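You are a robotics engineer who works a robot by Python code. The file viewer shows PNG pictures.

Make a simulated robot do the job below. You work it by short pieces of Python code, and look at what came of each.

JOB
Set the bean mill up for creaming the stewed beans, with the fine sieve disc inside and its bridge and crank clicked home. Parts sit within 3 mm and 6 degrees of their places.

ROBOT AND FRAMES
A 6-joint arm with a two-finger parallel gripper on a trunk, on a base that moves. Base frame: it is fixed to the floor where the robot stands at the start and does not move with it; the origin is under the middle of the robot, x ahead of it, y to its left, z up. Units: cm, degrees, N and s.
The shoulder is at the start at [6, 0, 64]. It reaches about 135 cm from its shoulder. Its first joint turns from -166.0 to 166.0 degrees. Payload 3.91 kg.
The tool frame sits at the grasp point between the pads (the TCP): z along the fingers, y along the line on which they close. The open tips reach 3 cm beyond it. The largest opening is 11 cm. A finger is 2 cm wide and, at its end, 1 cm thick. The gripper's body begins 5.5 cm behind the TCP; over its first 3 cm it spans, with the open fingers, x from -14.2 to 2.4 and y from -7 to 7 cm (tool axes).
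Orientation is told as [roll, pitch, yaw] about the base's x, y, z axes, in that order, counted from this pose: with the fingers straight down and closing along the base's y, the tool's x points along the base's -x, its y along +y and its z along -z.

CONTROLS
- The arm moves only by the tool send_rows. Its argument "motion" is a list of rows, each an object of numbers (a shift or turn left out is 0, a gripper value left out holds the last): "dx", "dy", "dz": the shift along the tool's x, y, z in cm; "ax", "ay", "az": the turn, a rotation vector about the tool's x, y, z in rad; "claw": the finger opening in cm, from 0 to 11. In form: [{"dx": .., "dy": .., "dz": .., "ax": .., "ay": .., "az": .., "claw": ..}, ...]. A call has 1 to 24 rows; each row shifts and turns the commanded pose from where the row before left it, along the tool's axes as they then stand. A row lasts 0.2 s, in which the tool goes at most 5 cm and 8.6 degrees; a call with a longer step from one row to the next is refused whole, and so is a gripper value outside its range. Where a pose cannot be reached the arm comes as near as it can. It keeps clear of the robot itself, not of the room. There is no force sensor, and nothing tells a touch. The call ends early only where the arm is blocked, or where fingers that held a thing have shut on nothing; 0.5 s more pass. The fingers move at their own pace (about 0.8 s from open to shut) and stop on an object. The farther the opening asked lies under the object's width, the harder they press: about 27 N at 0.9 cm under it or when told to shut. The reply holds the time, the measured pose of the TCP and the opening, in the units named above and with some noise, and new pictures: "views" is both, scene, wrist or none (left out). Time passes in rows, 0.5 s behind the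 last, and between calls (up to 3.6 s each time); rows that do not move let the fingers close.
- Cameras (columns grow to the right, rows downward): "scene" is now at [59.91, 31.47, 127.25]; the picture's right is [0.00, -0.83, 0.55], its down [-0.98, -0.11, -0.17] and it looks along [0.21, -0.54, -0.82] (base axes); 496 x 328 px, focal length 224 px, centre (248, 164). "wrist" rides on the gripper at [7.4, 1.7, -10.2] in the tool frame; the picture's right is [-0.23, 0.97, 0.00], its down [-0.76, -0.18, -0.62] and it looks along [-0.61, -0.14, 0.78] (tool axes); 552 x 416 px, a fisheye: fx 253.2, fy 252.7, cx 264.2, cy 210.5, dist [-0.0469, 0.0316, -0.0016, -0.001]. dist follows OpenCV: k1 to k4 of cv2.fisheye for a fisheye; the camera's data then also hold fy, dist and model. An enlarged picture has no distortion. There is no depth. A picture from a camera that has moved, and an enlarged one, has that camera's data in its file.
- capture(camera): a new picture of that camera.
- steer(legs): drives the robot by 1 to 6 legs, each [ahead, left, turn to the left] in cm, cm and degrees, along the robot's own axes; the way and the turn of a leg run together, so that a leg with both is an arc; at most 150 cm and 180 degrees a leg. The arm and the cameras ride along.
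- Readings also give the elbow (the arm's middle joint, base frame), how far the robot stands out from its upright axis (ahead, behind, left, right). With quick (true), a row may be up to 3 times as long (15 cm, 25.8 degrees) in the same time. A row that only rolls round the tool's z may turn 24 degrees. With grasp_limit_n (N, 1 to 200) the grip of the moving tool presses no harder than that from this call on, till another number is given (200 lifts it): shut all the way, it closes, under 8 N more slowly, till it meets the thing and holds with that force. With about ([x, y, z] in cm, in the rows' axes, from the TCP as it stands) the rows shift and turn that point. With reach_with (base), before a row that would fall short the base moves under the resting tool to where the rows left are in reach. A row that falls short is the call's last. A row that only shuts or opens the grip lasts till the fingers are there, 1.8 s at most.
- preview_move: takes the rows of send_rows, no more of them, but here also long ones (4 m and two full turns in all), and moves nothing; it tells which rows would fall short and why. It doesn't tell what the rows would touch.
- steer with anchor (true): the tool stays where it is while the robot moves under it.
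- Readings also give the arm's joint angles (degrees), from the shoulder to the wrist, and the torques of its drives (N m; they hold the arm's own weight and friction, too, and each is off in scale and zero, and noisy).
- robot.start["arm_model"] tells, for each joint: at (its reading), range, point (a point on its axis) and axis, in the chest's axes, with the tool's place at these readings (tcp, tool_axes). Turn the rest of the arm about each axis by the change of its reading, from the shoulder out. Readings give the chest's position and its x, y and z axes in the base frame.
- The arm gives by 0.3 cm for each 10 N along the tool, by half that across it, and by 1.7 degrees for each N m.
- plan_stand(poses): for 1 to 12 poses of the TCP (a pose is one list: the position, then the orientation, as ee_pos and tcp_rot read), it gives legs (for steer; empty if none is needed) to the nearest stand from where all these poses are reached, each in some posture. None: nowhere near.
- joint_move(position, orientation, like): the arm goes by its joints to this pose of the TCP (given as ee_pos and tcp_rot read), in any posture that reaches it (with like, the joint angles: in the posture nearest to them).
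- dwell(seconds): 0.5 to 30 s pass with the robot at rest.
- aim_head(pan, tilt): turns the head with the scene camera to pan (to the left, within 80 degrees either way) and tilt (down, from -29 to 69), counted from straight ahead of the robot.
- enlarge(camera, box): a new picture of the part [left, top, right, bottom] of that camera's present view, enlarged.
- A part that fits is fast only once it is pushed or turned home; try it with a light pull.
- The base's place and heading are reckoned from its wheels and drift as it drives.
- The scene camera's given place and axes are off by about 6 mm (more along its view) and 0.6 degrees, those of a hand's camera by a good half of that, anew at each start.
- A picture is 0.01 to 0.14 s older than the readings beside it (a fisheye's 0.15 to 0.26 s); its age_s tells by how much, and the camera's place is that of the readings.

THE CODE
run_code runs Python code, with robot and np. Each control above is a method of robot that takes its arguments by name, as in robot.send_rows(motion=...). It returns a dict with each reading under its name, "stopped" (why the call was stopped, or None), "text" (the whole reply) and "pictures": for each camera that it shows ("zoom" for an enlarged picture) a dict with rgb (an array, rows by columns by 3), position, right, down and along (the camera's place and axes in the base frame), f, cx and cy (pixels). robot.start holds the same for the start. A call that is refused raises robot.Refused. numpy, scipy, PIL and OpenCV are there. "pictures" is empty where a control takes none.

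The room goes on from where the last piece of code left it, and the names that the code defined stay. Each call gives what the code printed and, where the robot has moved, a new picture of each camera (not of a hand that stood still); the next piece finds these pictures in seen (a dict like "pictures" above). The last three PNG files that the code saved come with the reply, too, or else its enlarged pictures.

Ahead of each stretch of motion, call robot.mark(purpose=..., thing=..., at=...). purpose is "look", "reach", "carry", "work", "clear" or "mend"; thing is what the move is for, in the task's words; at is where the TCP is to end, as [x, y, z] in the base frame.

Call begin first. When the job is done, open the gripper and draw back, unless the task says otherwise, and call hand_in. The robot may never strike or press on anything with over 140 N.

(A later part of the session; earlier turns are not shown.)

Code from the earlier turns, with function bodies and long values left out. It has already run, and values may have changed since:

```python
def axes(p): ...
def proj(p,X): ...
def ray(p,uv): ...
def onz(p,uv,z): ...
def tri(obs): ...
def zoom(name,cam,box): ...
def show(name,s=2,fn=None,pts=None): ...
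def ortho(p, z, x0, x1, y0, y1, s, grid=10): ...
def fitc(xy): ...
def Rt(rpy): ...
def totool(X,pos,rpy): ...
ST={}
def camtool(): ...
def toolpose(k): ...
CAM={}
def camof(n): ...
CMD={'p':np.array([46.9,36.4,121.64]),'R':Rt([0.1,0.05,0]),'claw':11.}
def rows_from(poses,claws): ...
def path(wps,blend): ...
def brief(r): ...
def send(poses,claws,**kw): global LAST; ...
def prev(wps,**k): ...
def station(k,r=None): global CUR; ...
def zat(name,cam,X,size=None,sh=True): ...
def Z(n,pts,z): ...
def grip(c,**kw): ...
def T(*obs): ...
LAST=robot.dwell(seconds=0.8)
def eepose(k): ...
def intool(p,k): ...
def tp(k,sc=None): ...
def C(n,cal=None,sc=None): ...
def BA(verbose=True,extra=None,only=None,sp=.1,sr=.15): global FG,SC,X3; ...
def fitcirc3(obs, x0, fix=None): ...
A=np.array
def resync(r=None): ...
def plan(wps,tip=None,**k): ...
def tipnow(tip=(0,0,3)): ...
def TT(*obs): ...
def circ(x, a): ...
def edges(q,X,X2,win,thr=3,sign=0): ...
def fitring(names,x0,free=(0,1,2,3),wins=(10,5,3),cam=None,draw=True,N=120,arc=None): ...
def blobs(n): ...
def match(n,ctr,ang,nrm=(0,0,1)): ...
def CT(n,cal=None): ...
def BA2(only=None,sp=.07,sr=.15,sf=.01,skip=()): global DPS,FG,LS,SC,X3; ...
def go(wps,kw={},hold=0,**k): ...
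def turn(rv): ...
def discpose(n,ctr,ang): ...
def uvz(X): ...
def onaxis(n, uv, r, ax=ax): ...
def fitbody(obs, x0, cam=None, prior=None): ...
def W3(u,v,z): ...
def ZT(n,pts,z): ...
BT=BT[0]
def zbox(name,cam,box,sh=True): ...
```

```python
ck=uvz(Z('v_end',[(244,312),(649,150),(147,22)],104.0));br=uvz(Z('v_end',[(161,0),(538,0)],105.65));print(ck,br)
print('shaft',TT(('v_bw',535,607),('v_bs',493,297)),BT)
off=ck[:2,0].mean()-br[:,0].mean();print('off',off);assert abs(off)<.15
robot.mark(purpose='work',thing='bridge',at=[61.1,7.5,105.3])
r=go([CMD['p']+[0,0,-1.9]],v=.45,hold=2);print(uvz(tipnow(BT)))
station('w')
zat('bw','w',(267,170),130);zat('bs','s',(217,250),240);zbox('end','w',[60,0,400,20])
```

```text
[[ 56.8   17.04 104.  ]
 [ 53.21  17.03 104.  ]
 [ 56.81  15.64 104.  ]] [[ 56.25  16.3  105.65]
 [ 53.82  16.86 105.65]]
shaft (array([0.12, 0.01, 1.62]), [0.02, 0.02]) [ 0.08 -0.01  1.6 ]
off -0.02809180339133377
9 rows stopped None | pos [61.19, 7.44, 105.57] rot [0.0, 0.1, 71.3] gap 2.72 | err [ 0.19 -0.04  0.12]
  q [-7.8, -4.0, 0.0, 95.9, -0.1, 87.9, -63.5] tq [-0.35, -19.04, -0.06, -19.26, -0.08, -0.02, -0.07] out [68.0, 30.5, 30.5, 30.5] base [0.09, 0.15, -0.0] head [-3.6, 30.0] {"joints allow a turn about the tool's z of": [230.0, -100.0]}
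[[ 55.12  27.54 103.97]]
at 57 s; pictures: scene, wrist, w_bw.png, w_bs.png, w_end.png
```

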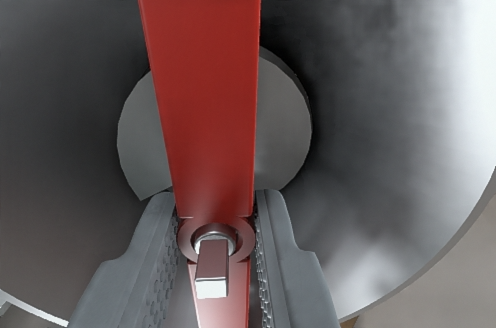

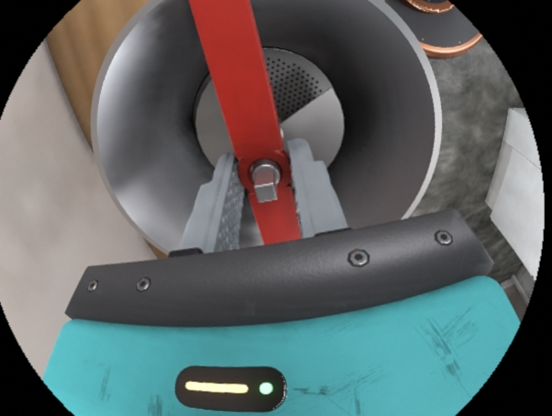

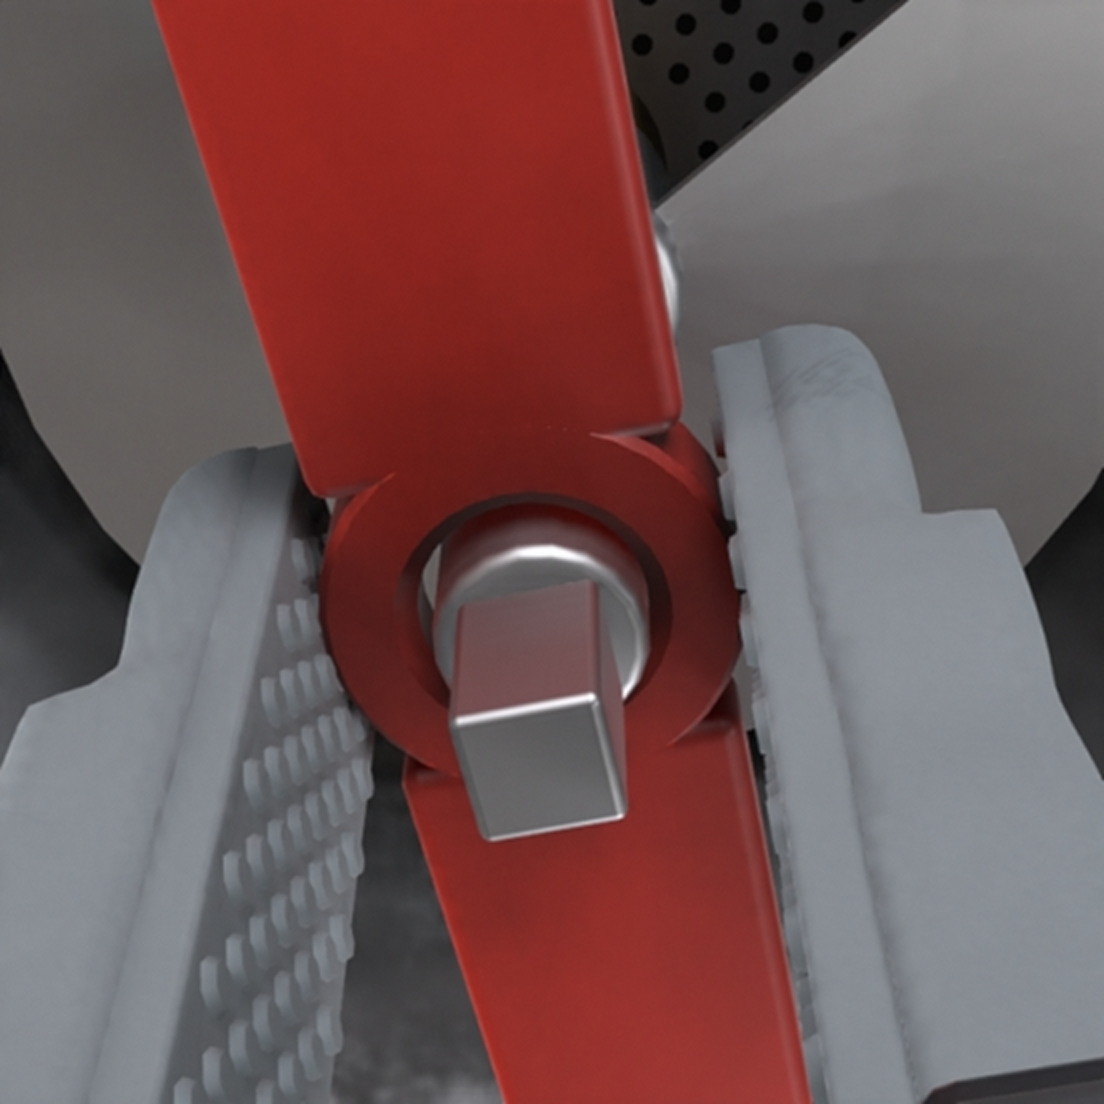

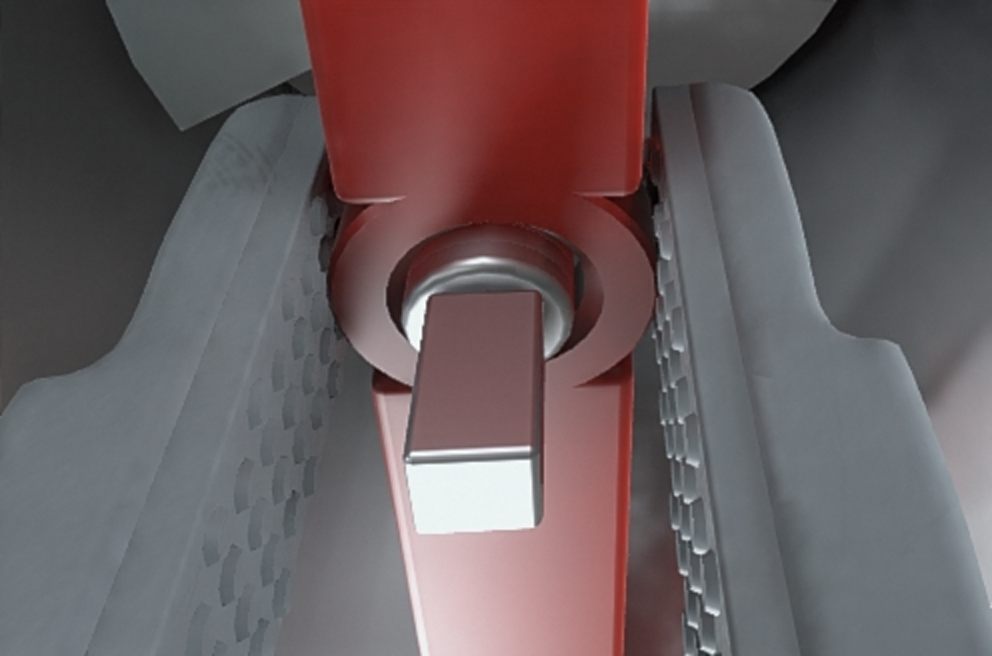

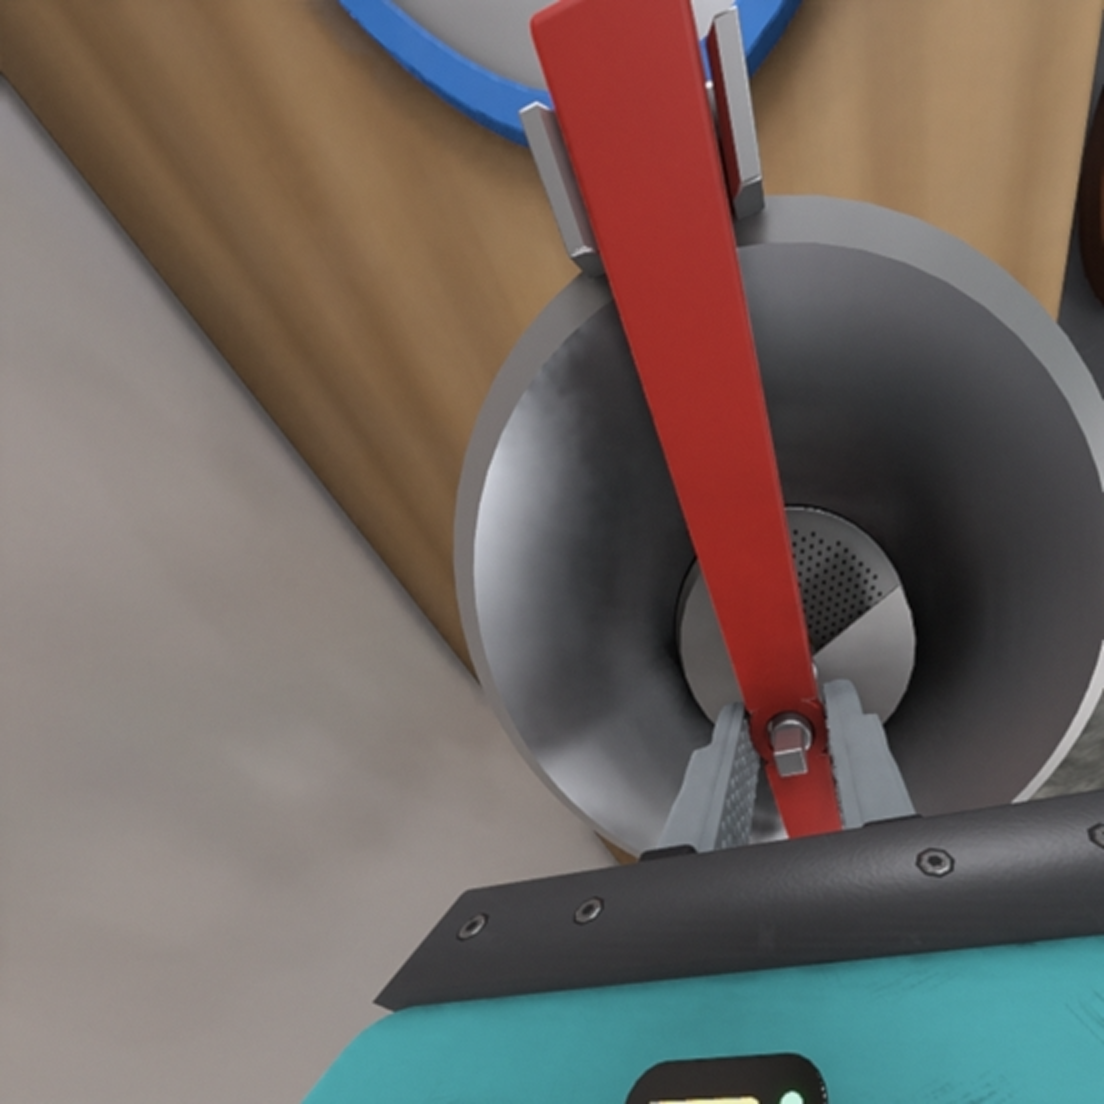

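```python
print('shaft',TT(('w_bw',539,768),('w_bs',473,495)))
def F(r=None):
    t=(r or LAST)['joint torques'];return round((t[1]+21.6)/.55,1),round((t[3]+21.4)/.56,1)
r=go([CMD['p']+[-.03,0,-.9]],v=.3,hold=2);print(uvz(tipnow(BT)),F())
station('x')
zat('bw','w',(267,170),130);zat('bs','s',(217,250),240);zbox('end','w',[60,0,400,20])
```

```text
shaft (array([ 0.06,  0.03, -0.13]), [0.03, 0.03])
7 rows stopped None | pos [61.25, 7.49, 105.37] rot [-0.5, -0.1, 71.4] gap 2.72 | err [0.28 0.01 0.82]
  q [-7.8, -4.1, 0.0, 96.2, -0.1, 87.3, -63.6] tq [-0.45, -10.56, -0.04, -9.58, 0.07, 0.88, -0.02] out [68.0, 30.5, 30.5, 30.5] base [0.09, 0.15, -0.0] head [-3.6, 30.0] {"joints allow a turn about the tool's z of": [230.0, -100.0]}
[[ 55.17  27.62 103.77]] (20.1, 21.1)
at 58 s; pictures: scene, wrist, x_bw.png, x_bs.png, x_end.png
```

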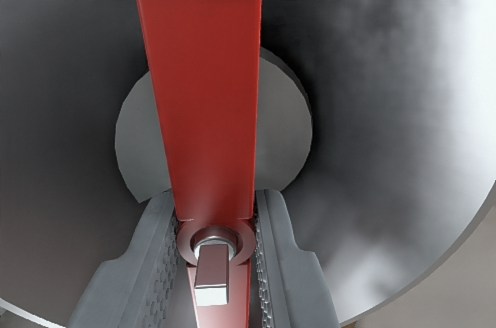

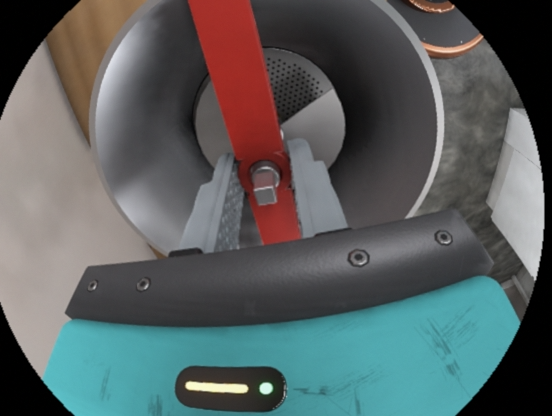

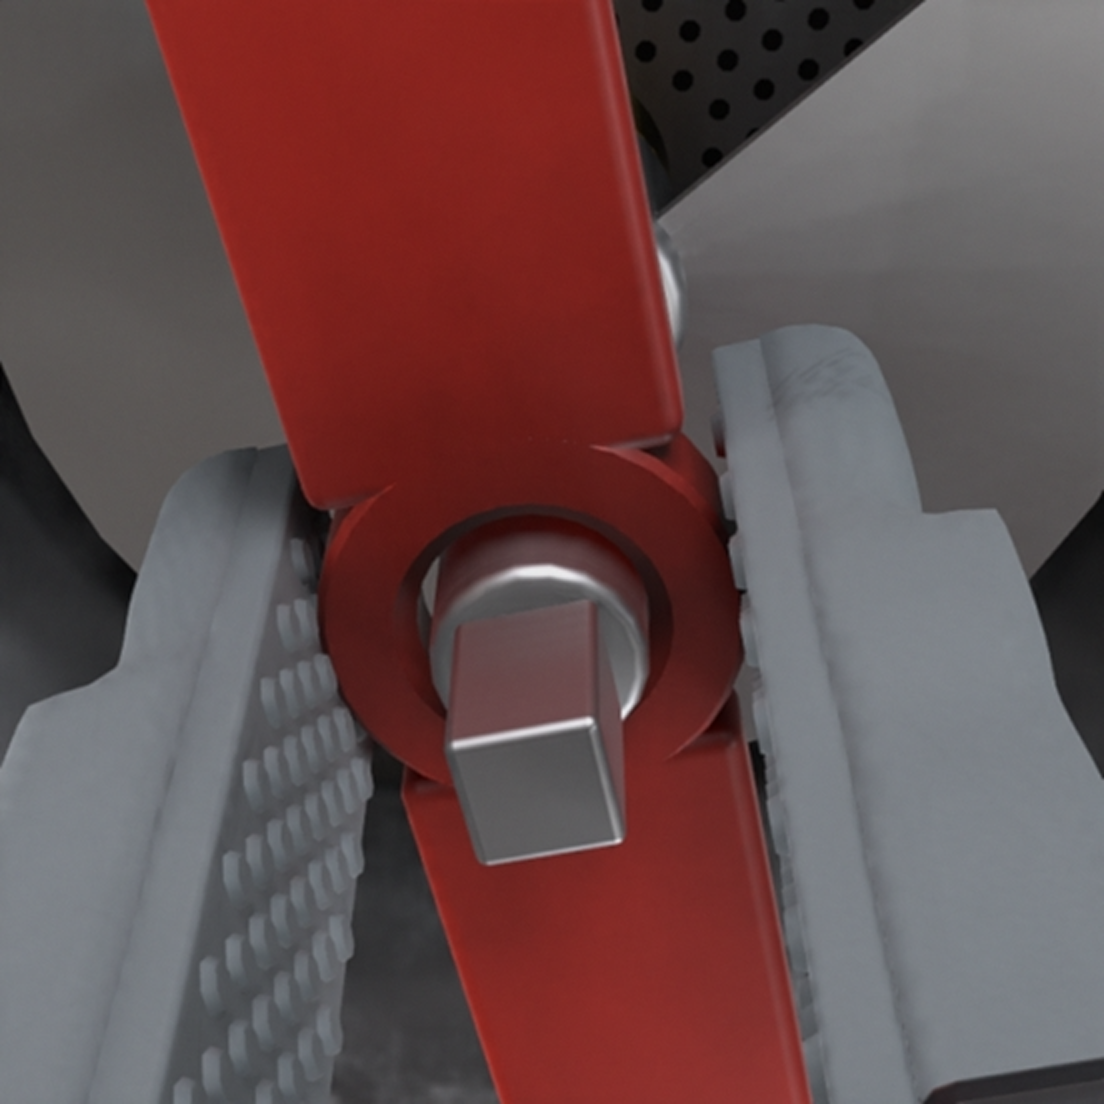

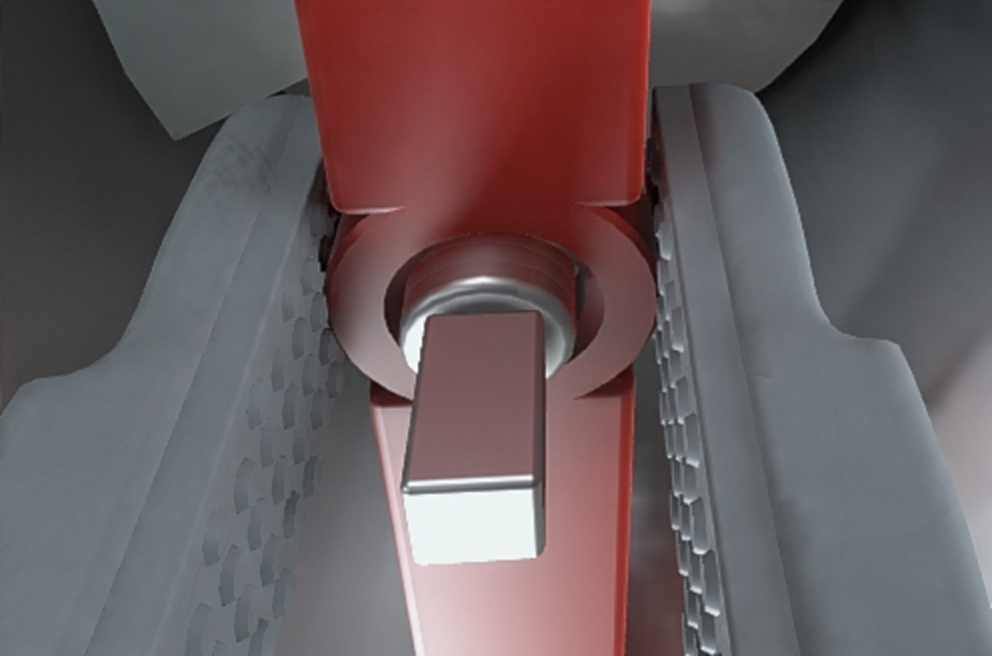

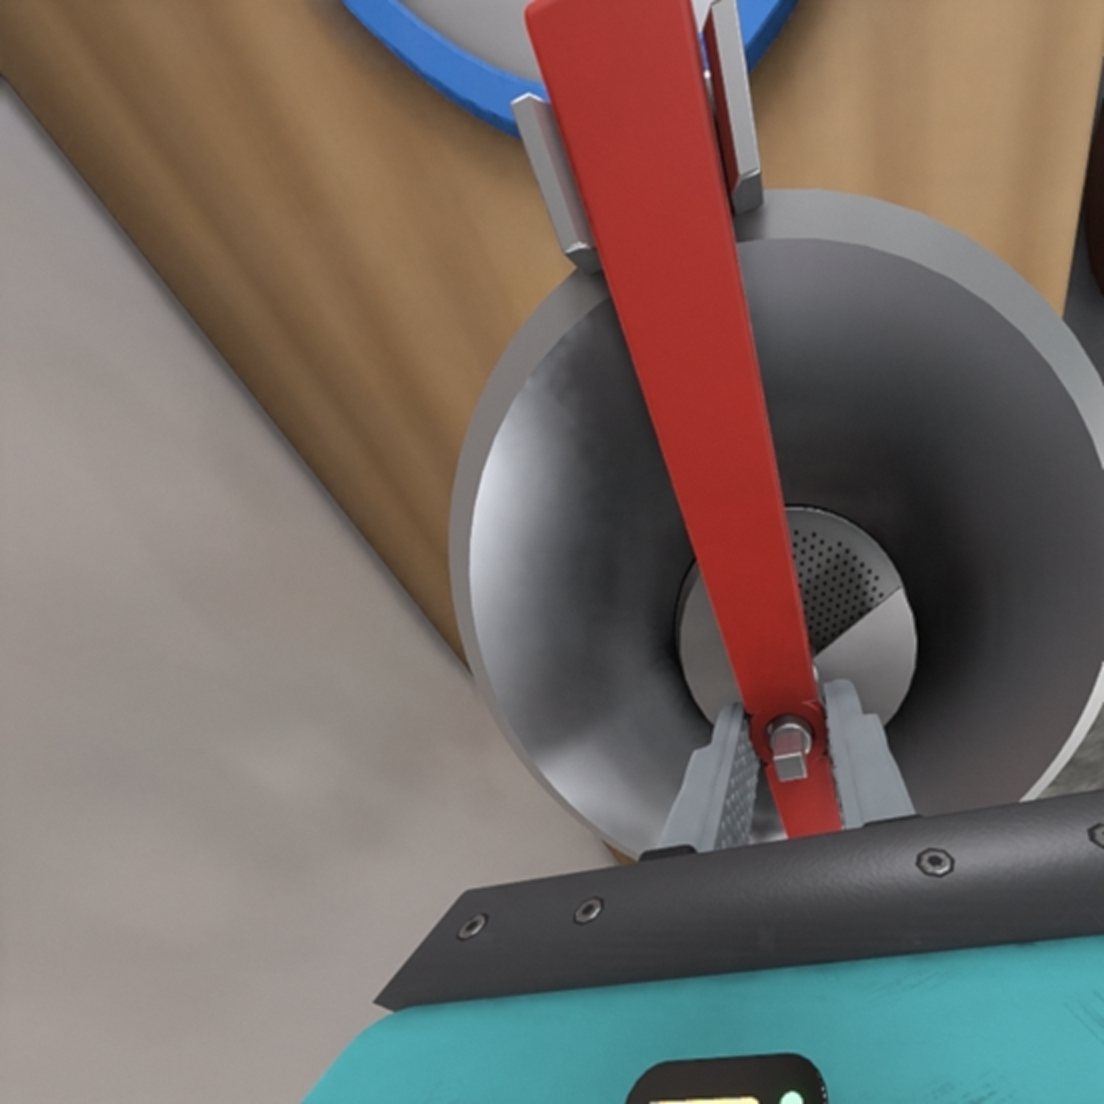

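```python
print('shaft',TT(('x_bw',536,791),('x_bs',472,525)))
def notch(k,w,s): return np.mean([TT((k+'_bw',)+a,(k+'_bs',)+b)[0] for a,b in zip(w,s)],0)
for k in 'vwx': fitring([k+'_bw',k+'_bs'],[.08,0,1.55,.91],free=(0,1,2),wins=(5,3,2),cam=CT,draw=False)
robot.mark(purpose='work',thing='bridge',at=[61.15,7.5,105.7])
r=go([CMD['p']+[0,0,1.35]],v=.45,hold=2);print(uvz(tipnow(BT)),F())
station('y')
zat('bw','w',(267,170),130);zat('bs','s',(217,250),240);zbox('end','w',[60,0,400,20])
x=fitring(['y_bw','y_bs'],[.08,0,1.55,.91],free=(0,1,2),wins=(5,3,2),cam=CT,draw=False)
```

```text
shaft (array([ 0.05,  0.02, -0.34]), [0.02, 0.02])
ring [0.078, 0.009, 1.536, 0.91] tilt [0. 0.] n 152 med 0.24
ring [0.088, 0.006, 1.515, 0.91] tilt [0. 0.] n 129 med 0.38
ring [0.03, -0.003, 1.468, 0.91] tilt [0. 0.] n 118 med 0.19
7 rows stopped None | pos [61.27, 7.5, 105.37] rot [-0.1, 0.0, 71.2] gap 2.72 | err [ 0.3   0.02 -0.53]
  q [-7.8, -4.1, 0.0, 96.2, -0.2, 87.7, -63.5] tq [-1.96, -26.87, -0.09, -28.13, 0.46, -0.41, 0.0] out [68.0, 30.5, 30.5, 30.5] base [0.09, 0.15, -0.0] head [-3.6, 30.0] {"joints allow a turn about the tool's z of": [230.0, -100.0]}
[[ 55.17  27.63 103.77]] (-9.6, -12.0)
ring [0.143, -0.039, 1.473, 0.91] tilt [0. 0.] n 113 med 0.39
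at 60 s; pictures: scene, wrist, y_bw.png, y_bs.png, y_end.png
```

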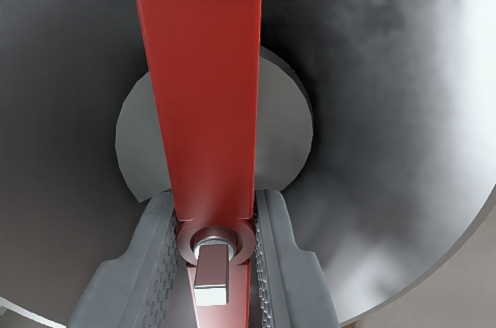

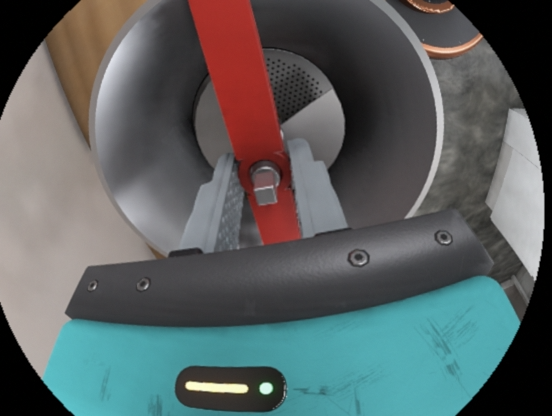

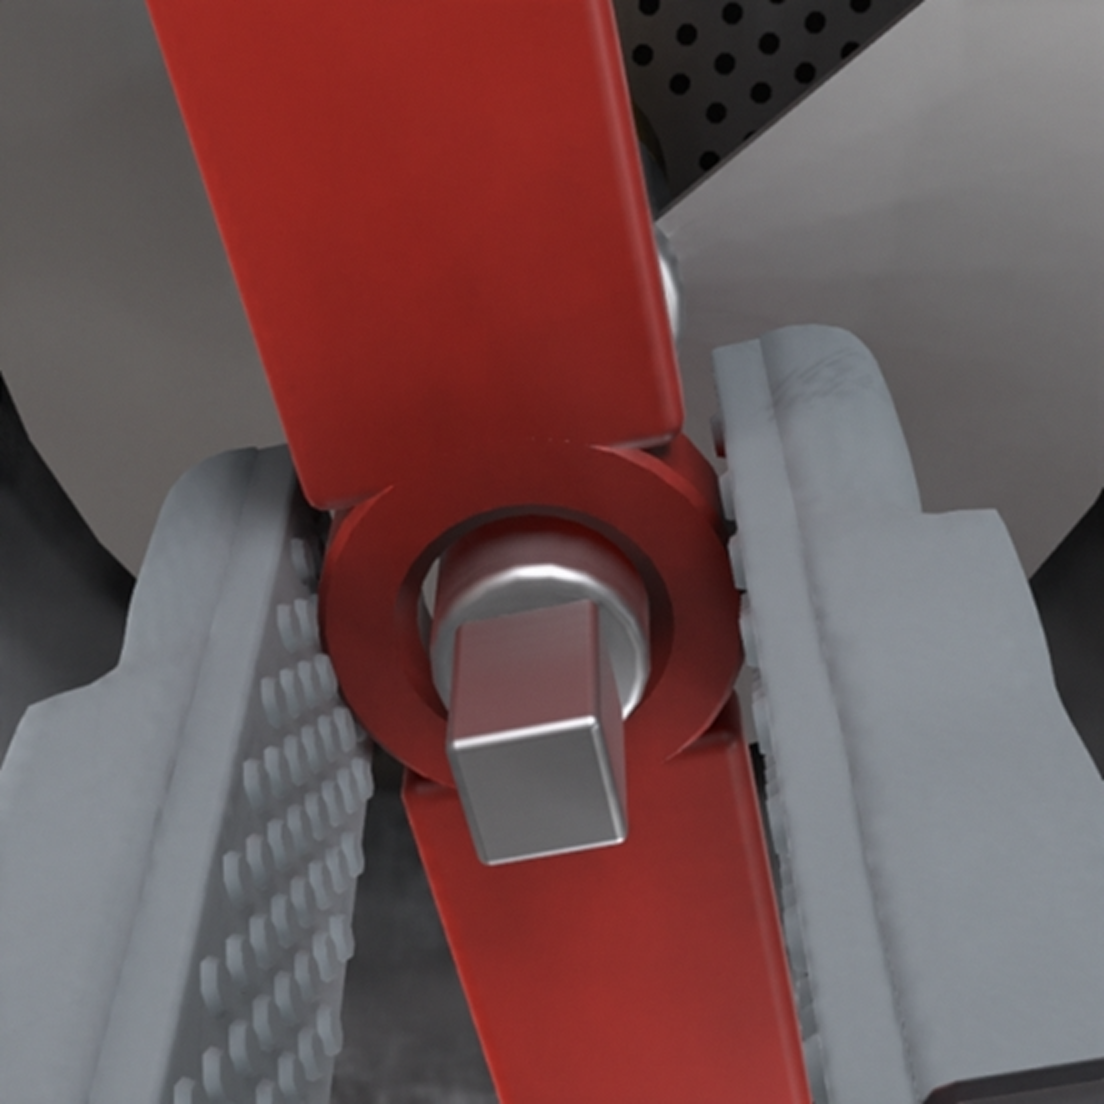

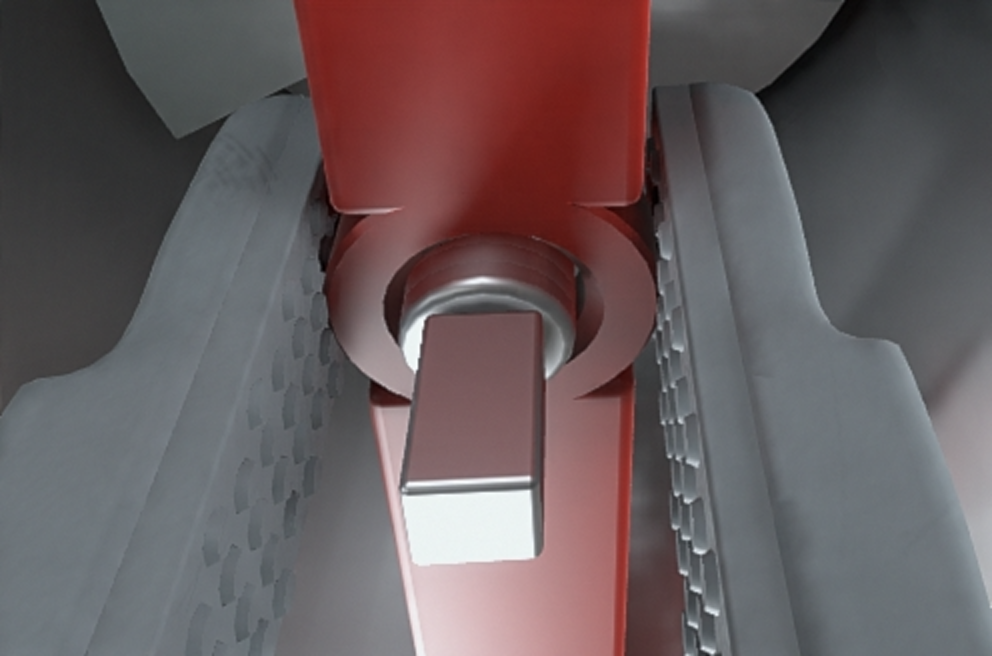

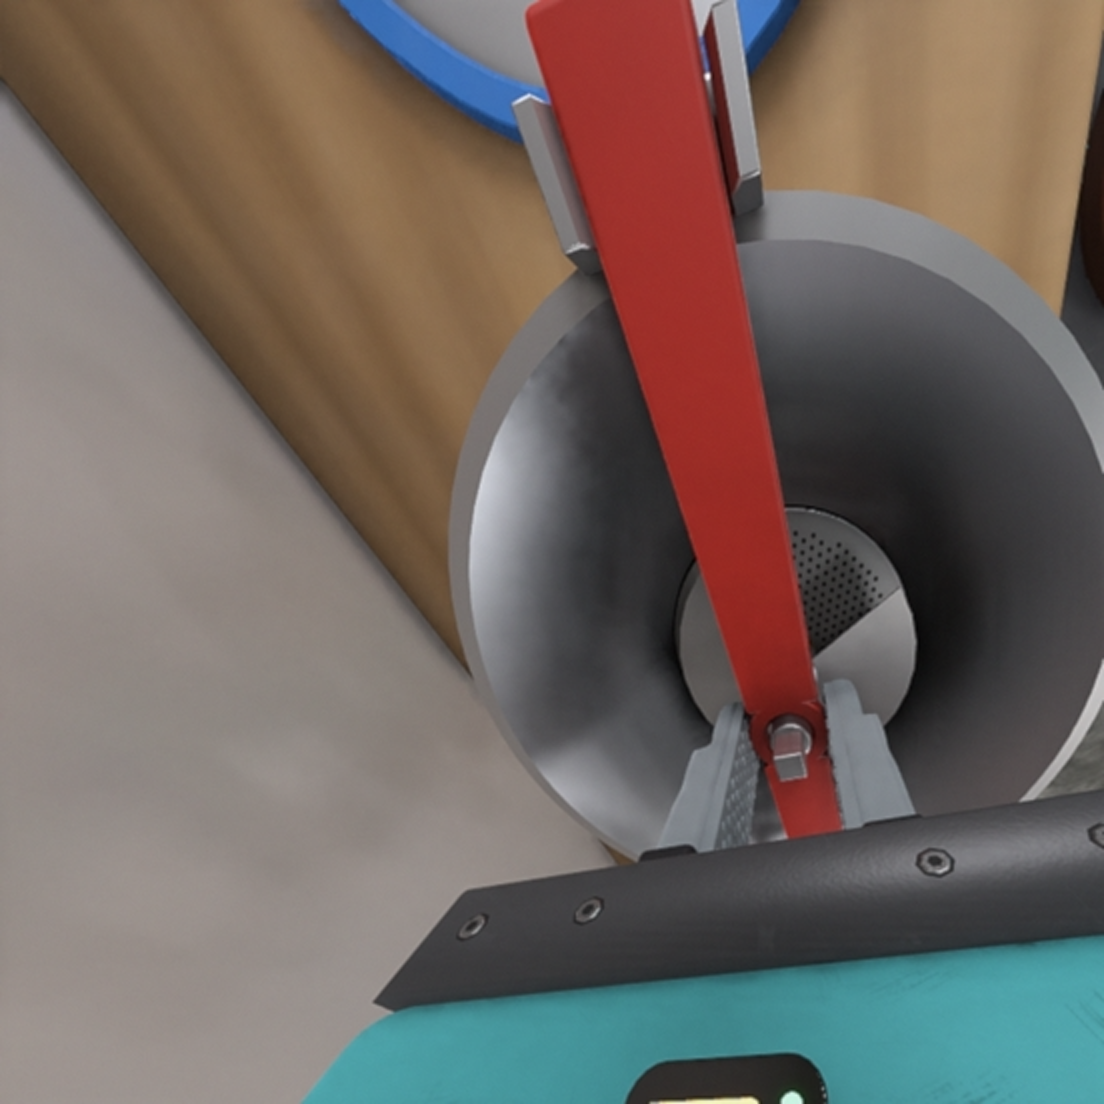

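```python
zat('dw','w',(295,85),92,False);zat('w1','w',(267,125),300,False)
robot.mark(purpose='clear',thing='bridge',at=[61.2,7.5,111])
p=CMD['p'];R=CMD['R']
r=send([(p+[.1,0,-.3],R),(p+[.15,0,-.35],R),(p+[.2,0,-.35],R)],[2.9,4.2,5.0])
resync()
CH=np.mean([X3[k] for k in ['c1','c2','c3','c4']],0);print(CH)
W=[(61.2,7.6,111),(67.3,28.2,110),(67.15,27.85,96)];kw=dict(rpy=[0,0,33.6],blend=[3.5,7],v=4.0,rot=(.12,.75))
prev(W,**kw)
robot.mark(purpose='reach',thing='crank',at=[67.1,27.8,89.3])
r=go(W,hold=2,**kw)
station('z')
zat('cw','w',CH,92);zat('cs','s',CH,130)
```

```text
3 rows stopped None | pos [61.36, 7.56, 105.66] rot [0.2, 0.2, 71.4] gap 4.98 | err [0.19 0.08 0.11]
  q [-7.8, -3.7, 0.0, 95.6, 0.0, 88.3, -63.6] tq [-0.31, -21.51, 0.06, -21.9, 0.15, -0.02, -0.08] out [68.3, 30.5, 30.5, 30.5] base [0.1, 0.15, -0.0] head [-3.6, 30.0] {"joints allow a turn about the tool's z of": [230.0, -100.0]}
[67.11 27.76 87.38]
12 every row is in reach
14 rows stopped None | pos [67.17, 27.94, 95.91] rot [-0.3, -0.2, 33.8] gap 4.98 | err [ 0.02  0.09 -0.09]
  q [-24.6, 7.3, 0.0, 93.3, -0.1, 79.0, -9.1] tq [-0.61, -32.93, -0.09, -21.65, 0.01, -0.17, -0.03] out [78.3, 30.5, 36.7, 30.5] base [0.09, 0.15, -0.0] head [-3.6, 30.0] {"joints allow a turn about the tool's z of": [180.0, -160.0]}
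at 63 s; pictures: scene, wrist, z_cw.png, z_cs.png
```

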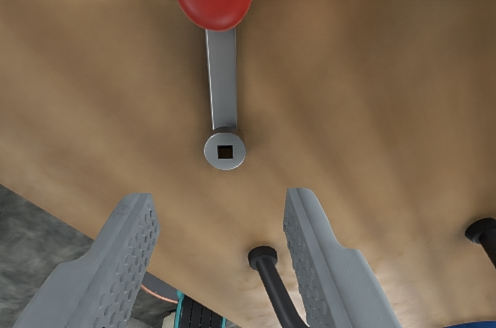

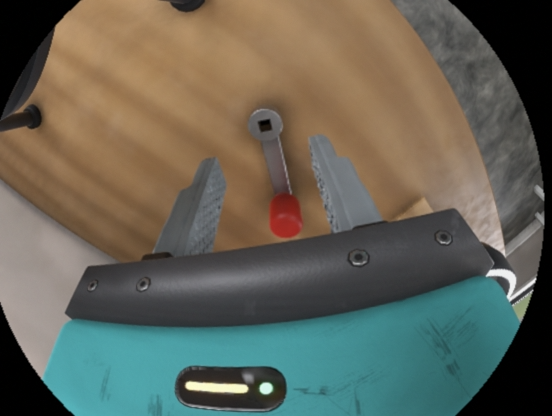

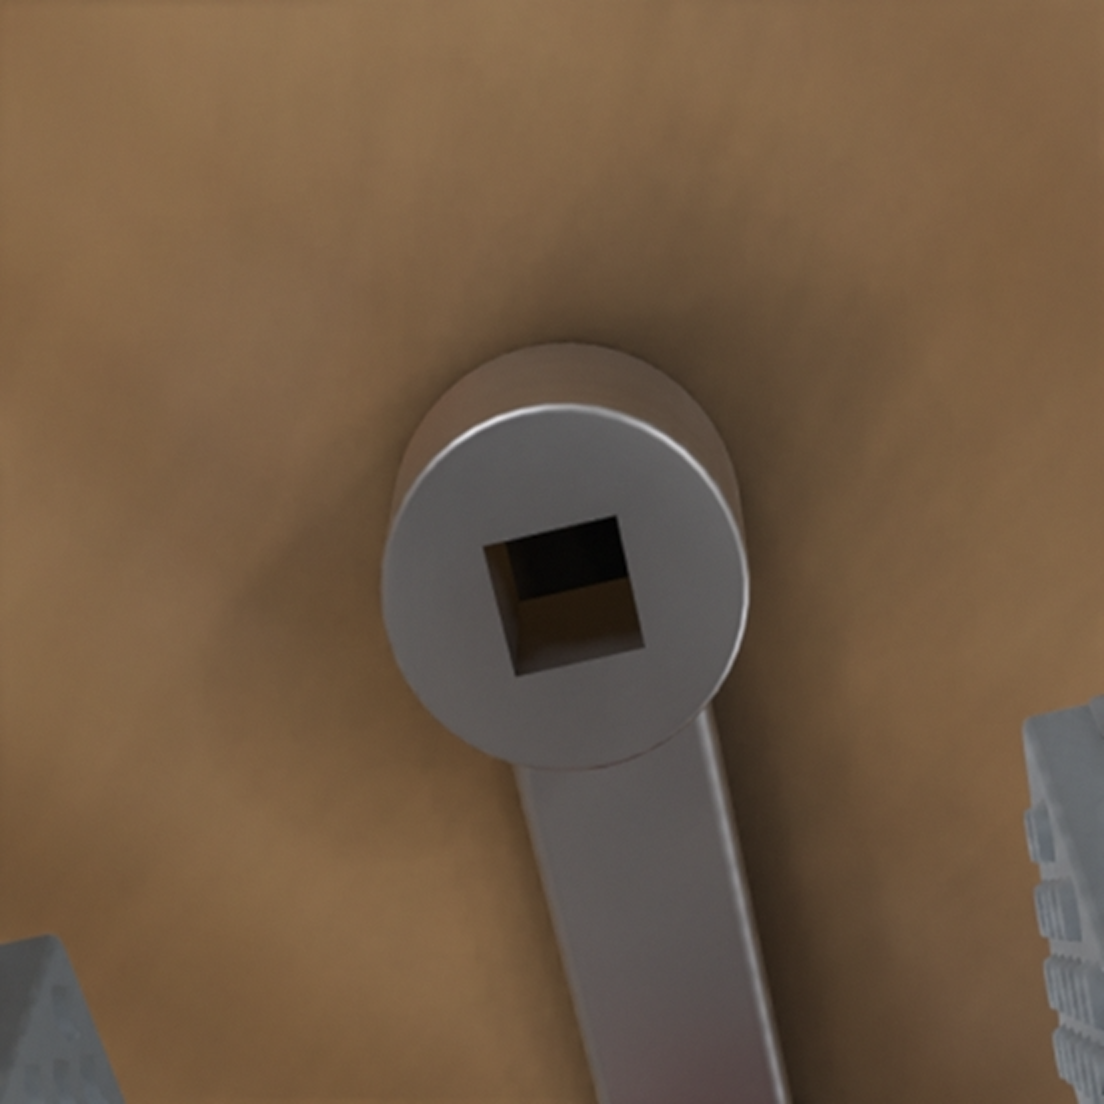

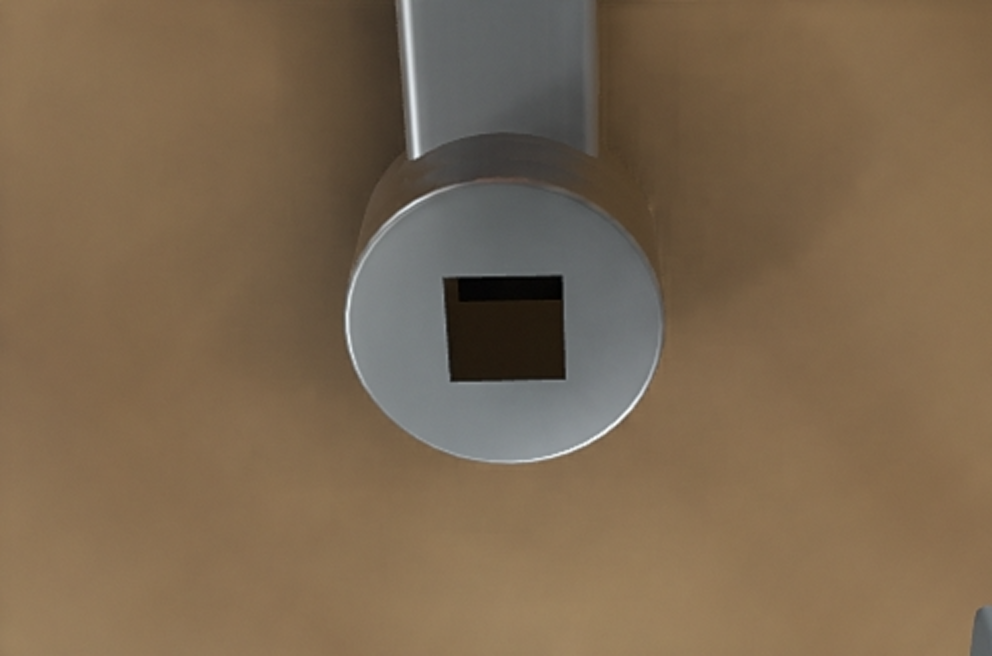

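```python
ck=[T(('z_cw',483,546),('z_cs',566,379)),T(('z_cw',617,515),('z_cs',450,382)),T(('z_cw',645,647),('z_cs',443,277)),T(('z_cw',515,676),('z_cs',563,275))]
print(ck);CK=A([c[0] for c in ck]);CH=CK.mean(0);print(CH,np.linalg.norm(CK-np.roll(CK,1,0),axis=1))
def sqang(S):
    d=(S[2]+S[3]-S[0]-S[1])[:2];e=(S[1]+S[2]-S[0]-S[3])[:2];return np.degrees(np.arctan2(d[1],d[0])),np.degrees(np.arctan2(e[1],e[0]))-90
print(sqang(CK))
x=fitring(['z_cw','z_cs'],list(CH-[0,0,.05])+[1.3],wins=(3,2,2),draw=False)
print('hub bottom',onaxis('z_cw',(568,342),x[3],CH),'arm top',onaxis('z_cs',(503,133),x[3],CH))
print('socket wall bottom',onaxis('z_cw',(519,601),0,CK[3]),onaxis('z_cs',(459,302),0,CK[1]))
print('knob',onz(C('z_w'),[(286,223)],90.3))
sy=[T(('y_bw',446,741),('y_bs',540,558)),T(('y_bw',597,717),('y_bs',413,566)),T(('y_bw',627,843),('y_bs',401,487)),T(('y_bw',483,868),('y_bs',537,484))]
SY=A([c[0] for c in sy]);print(SY.mean(0),np.linalg.norm(SY-np.roll(SY,1,0),axis=1),sqang(SY))
```

```text
[(array([66.98, 27.09, 87.3 ]), [0.06, 0.06]), (array([66.44, 27.89, 87.31]), [0.06, 0.06]), (array([67.24, 28.41, 87.31]), [0.05, 0.05]), (array([67.77, 27.62, 87.31]), [0.05, 0.05])]
[67.11 27.75 87.31] [0.95 0.96 0.95 0.96]
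(np.float64(33.55373491812432), np.float64(33.65114813067592))
ring [67.111, 27.738, 87.281, 1.325] tilt [0. 0.] n 105 med 0.45
hub bottom 85.88758004806363 arm top 86.38082028643413
socket wall bottom 85.78739773553325 85.80623126698816
knob [[73.08 31.84 90.3 ]]
[ 61.24   7.47 105.72] [0.91 0.87 0.9  0.86] (np.float64(70.18916267662733), np.float64(70.0503272811763))
at 63 s; pictures: none, as the robot has not moved
```

```python
resync()
r=go([(67.11,27.75,89.17)],rpy=[0,0,33.6],v=1.8,hold=1)
station('A')
zat('cw','w',CH,110);zat('cs','s',CH,200)
print(proj(C('A_cw'),CH)*2,proj(C('A_cs'),CH)*2)
```

```text
7 rows stopped None | pos [66.92, 27.69, 89.28] rot [0.3, -0.1, 33.9] gap 4.98 | err [-0.19 -0.06  0.11]
  q [-24.4, 8.2, 0.0, 99.2, 0.3, 72.4, -9.5] tq [-0.58, -33.32, -0.03, -20.96, -0.07, -0.22, -0.01] out [78.1, 30.5, 36.5, 30.5] base [0.09, 0.15, -0.0] head [-3.6, 30.0] {"joints allow a turn about the tool's z of": [180.0, -160.0]}
[[561.06 580.16]] [[499.36 332.67]]
at 65 s; pictures: scene, wrist, A_cw.png, A_cs.png
```

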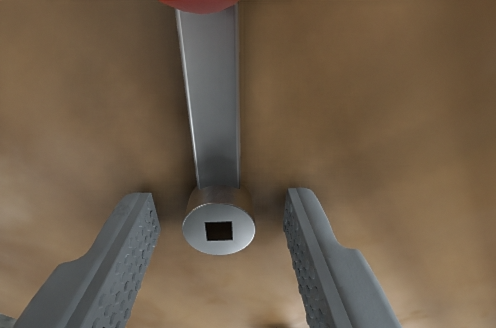

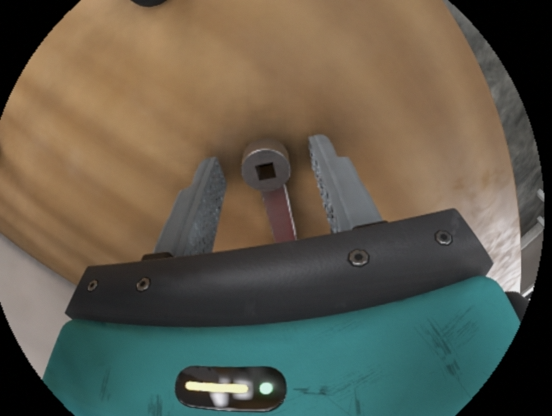

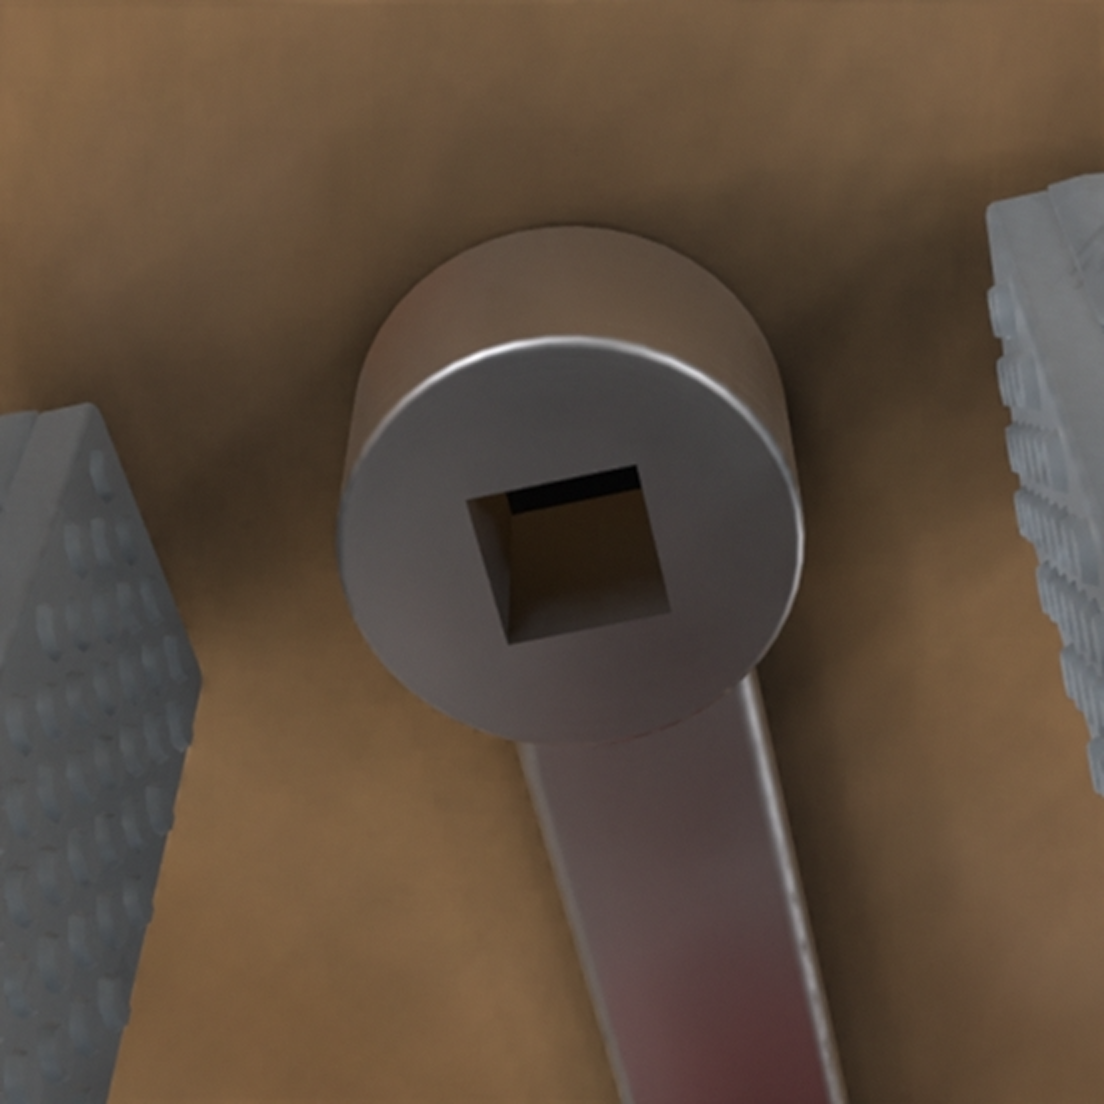

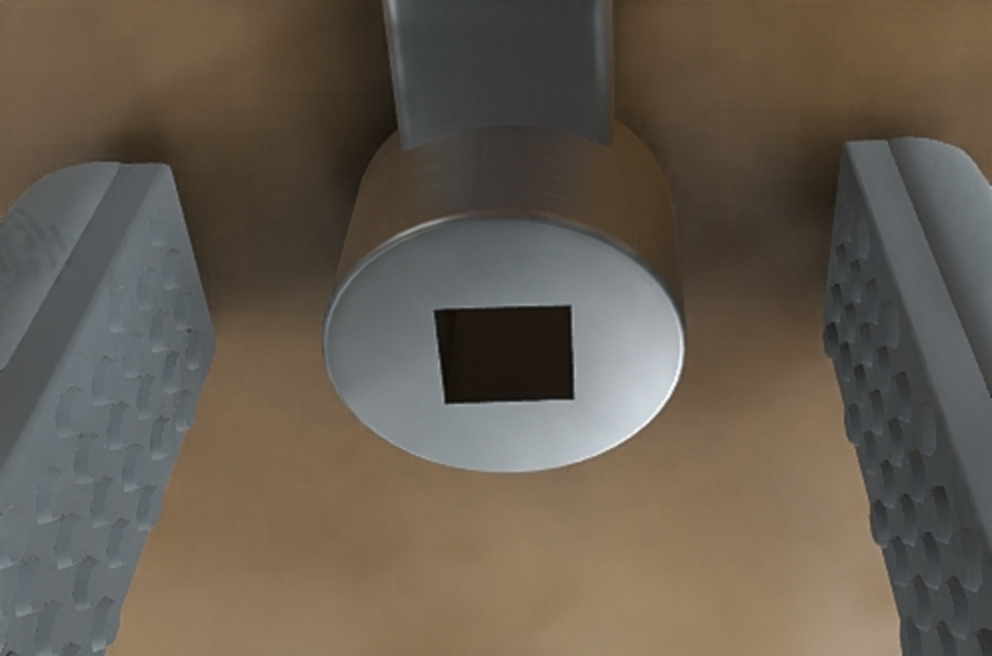

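```python
r=grip(0)
assert 2.2<r['finger_gap']<2.8
resync()
robot.mark(purpose='carry',thing='crank',at=[61.15,7.45,107.7])
p=CMD['p']
r=go([(p[0],p[1],113),(61.12,7.4,113.5),(61.12,7.4,112.1)],rpy=[0,0,70.3],blend=[9,2.5],v=3.6,rot=(.25,.9),hold=2)
station('B')
zat('cw','w',(267,150),92);zat('cs','s',(217,215),160);zat('w1','w',(267,125),300)
```

```text
1 rows stopped None | pos [66.91, 27.67, 89.23] rot [0.3, 0.0, 33.3] gap 2.5 | err [-0.2  -0.08  0.06]
  q [-24.4, 8.2, 0.0, 99.3, 0.3, 72.3, -9.0] tq [-1.21, -32.75, -0.07, -20.49, -0.11, 0.13, -0.03] out [78.2, 30.5, 36.4, 30.5] base [0.09, 0.15, -0.0] head [-3.6, 30.0] {"joints allow a turn about the tool's z of": [180.0, -160.0]}
16 rows stopped None | pos [61.2, 7.34, 111.8] rot [0.1, 0.0, 70.6] gap 2.5 | err [ 0.08 -0.06 -0.3 ]
  q [-7.7, -3.4, 0.0, 88.7, 0.0, 94.6, -63.0] tq [-1.16, -22.06, 0.03, -21.73, 0.08, -0.05, 0.01] out [68.1, 30.5, 30.5, 30.5] base [0.09, 0.15, -0.0] head [-3.6, 30.0] {"joints allow a turn about the tool's z of": [230.0, -110.0]}
at 69 s; pictures: scene, wrist, B_cw.png, B_cs.png, B_w1.png
```

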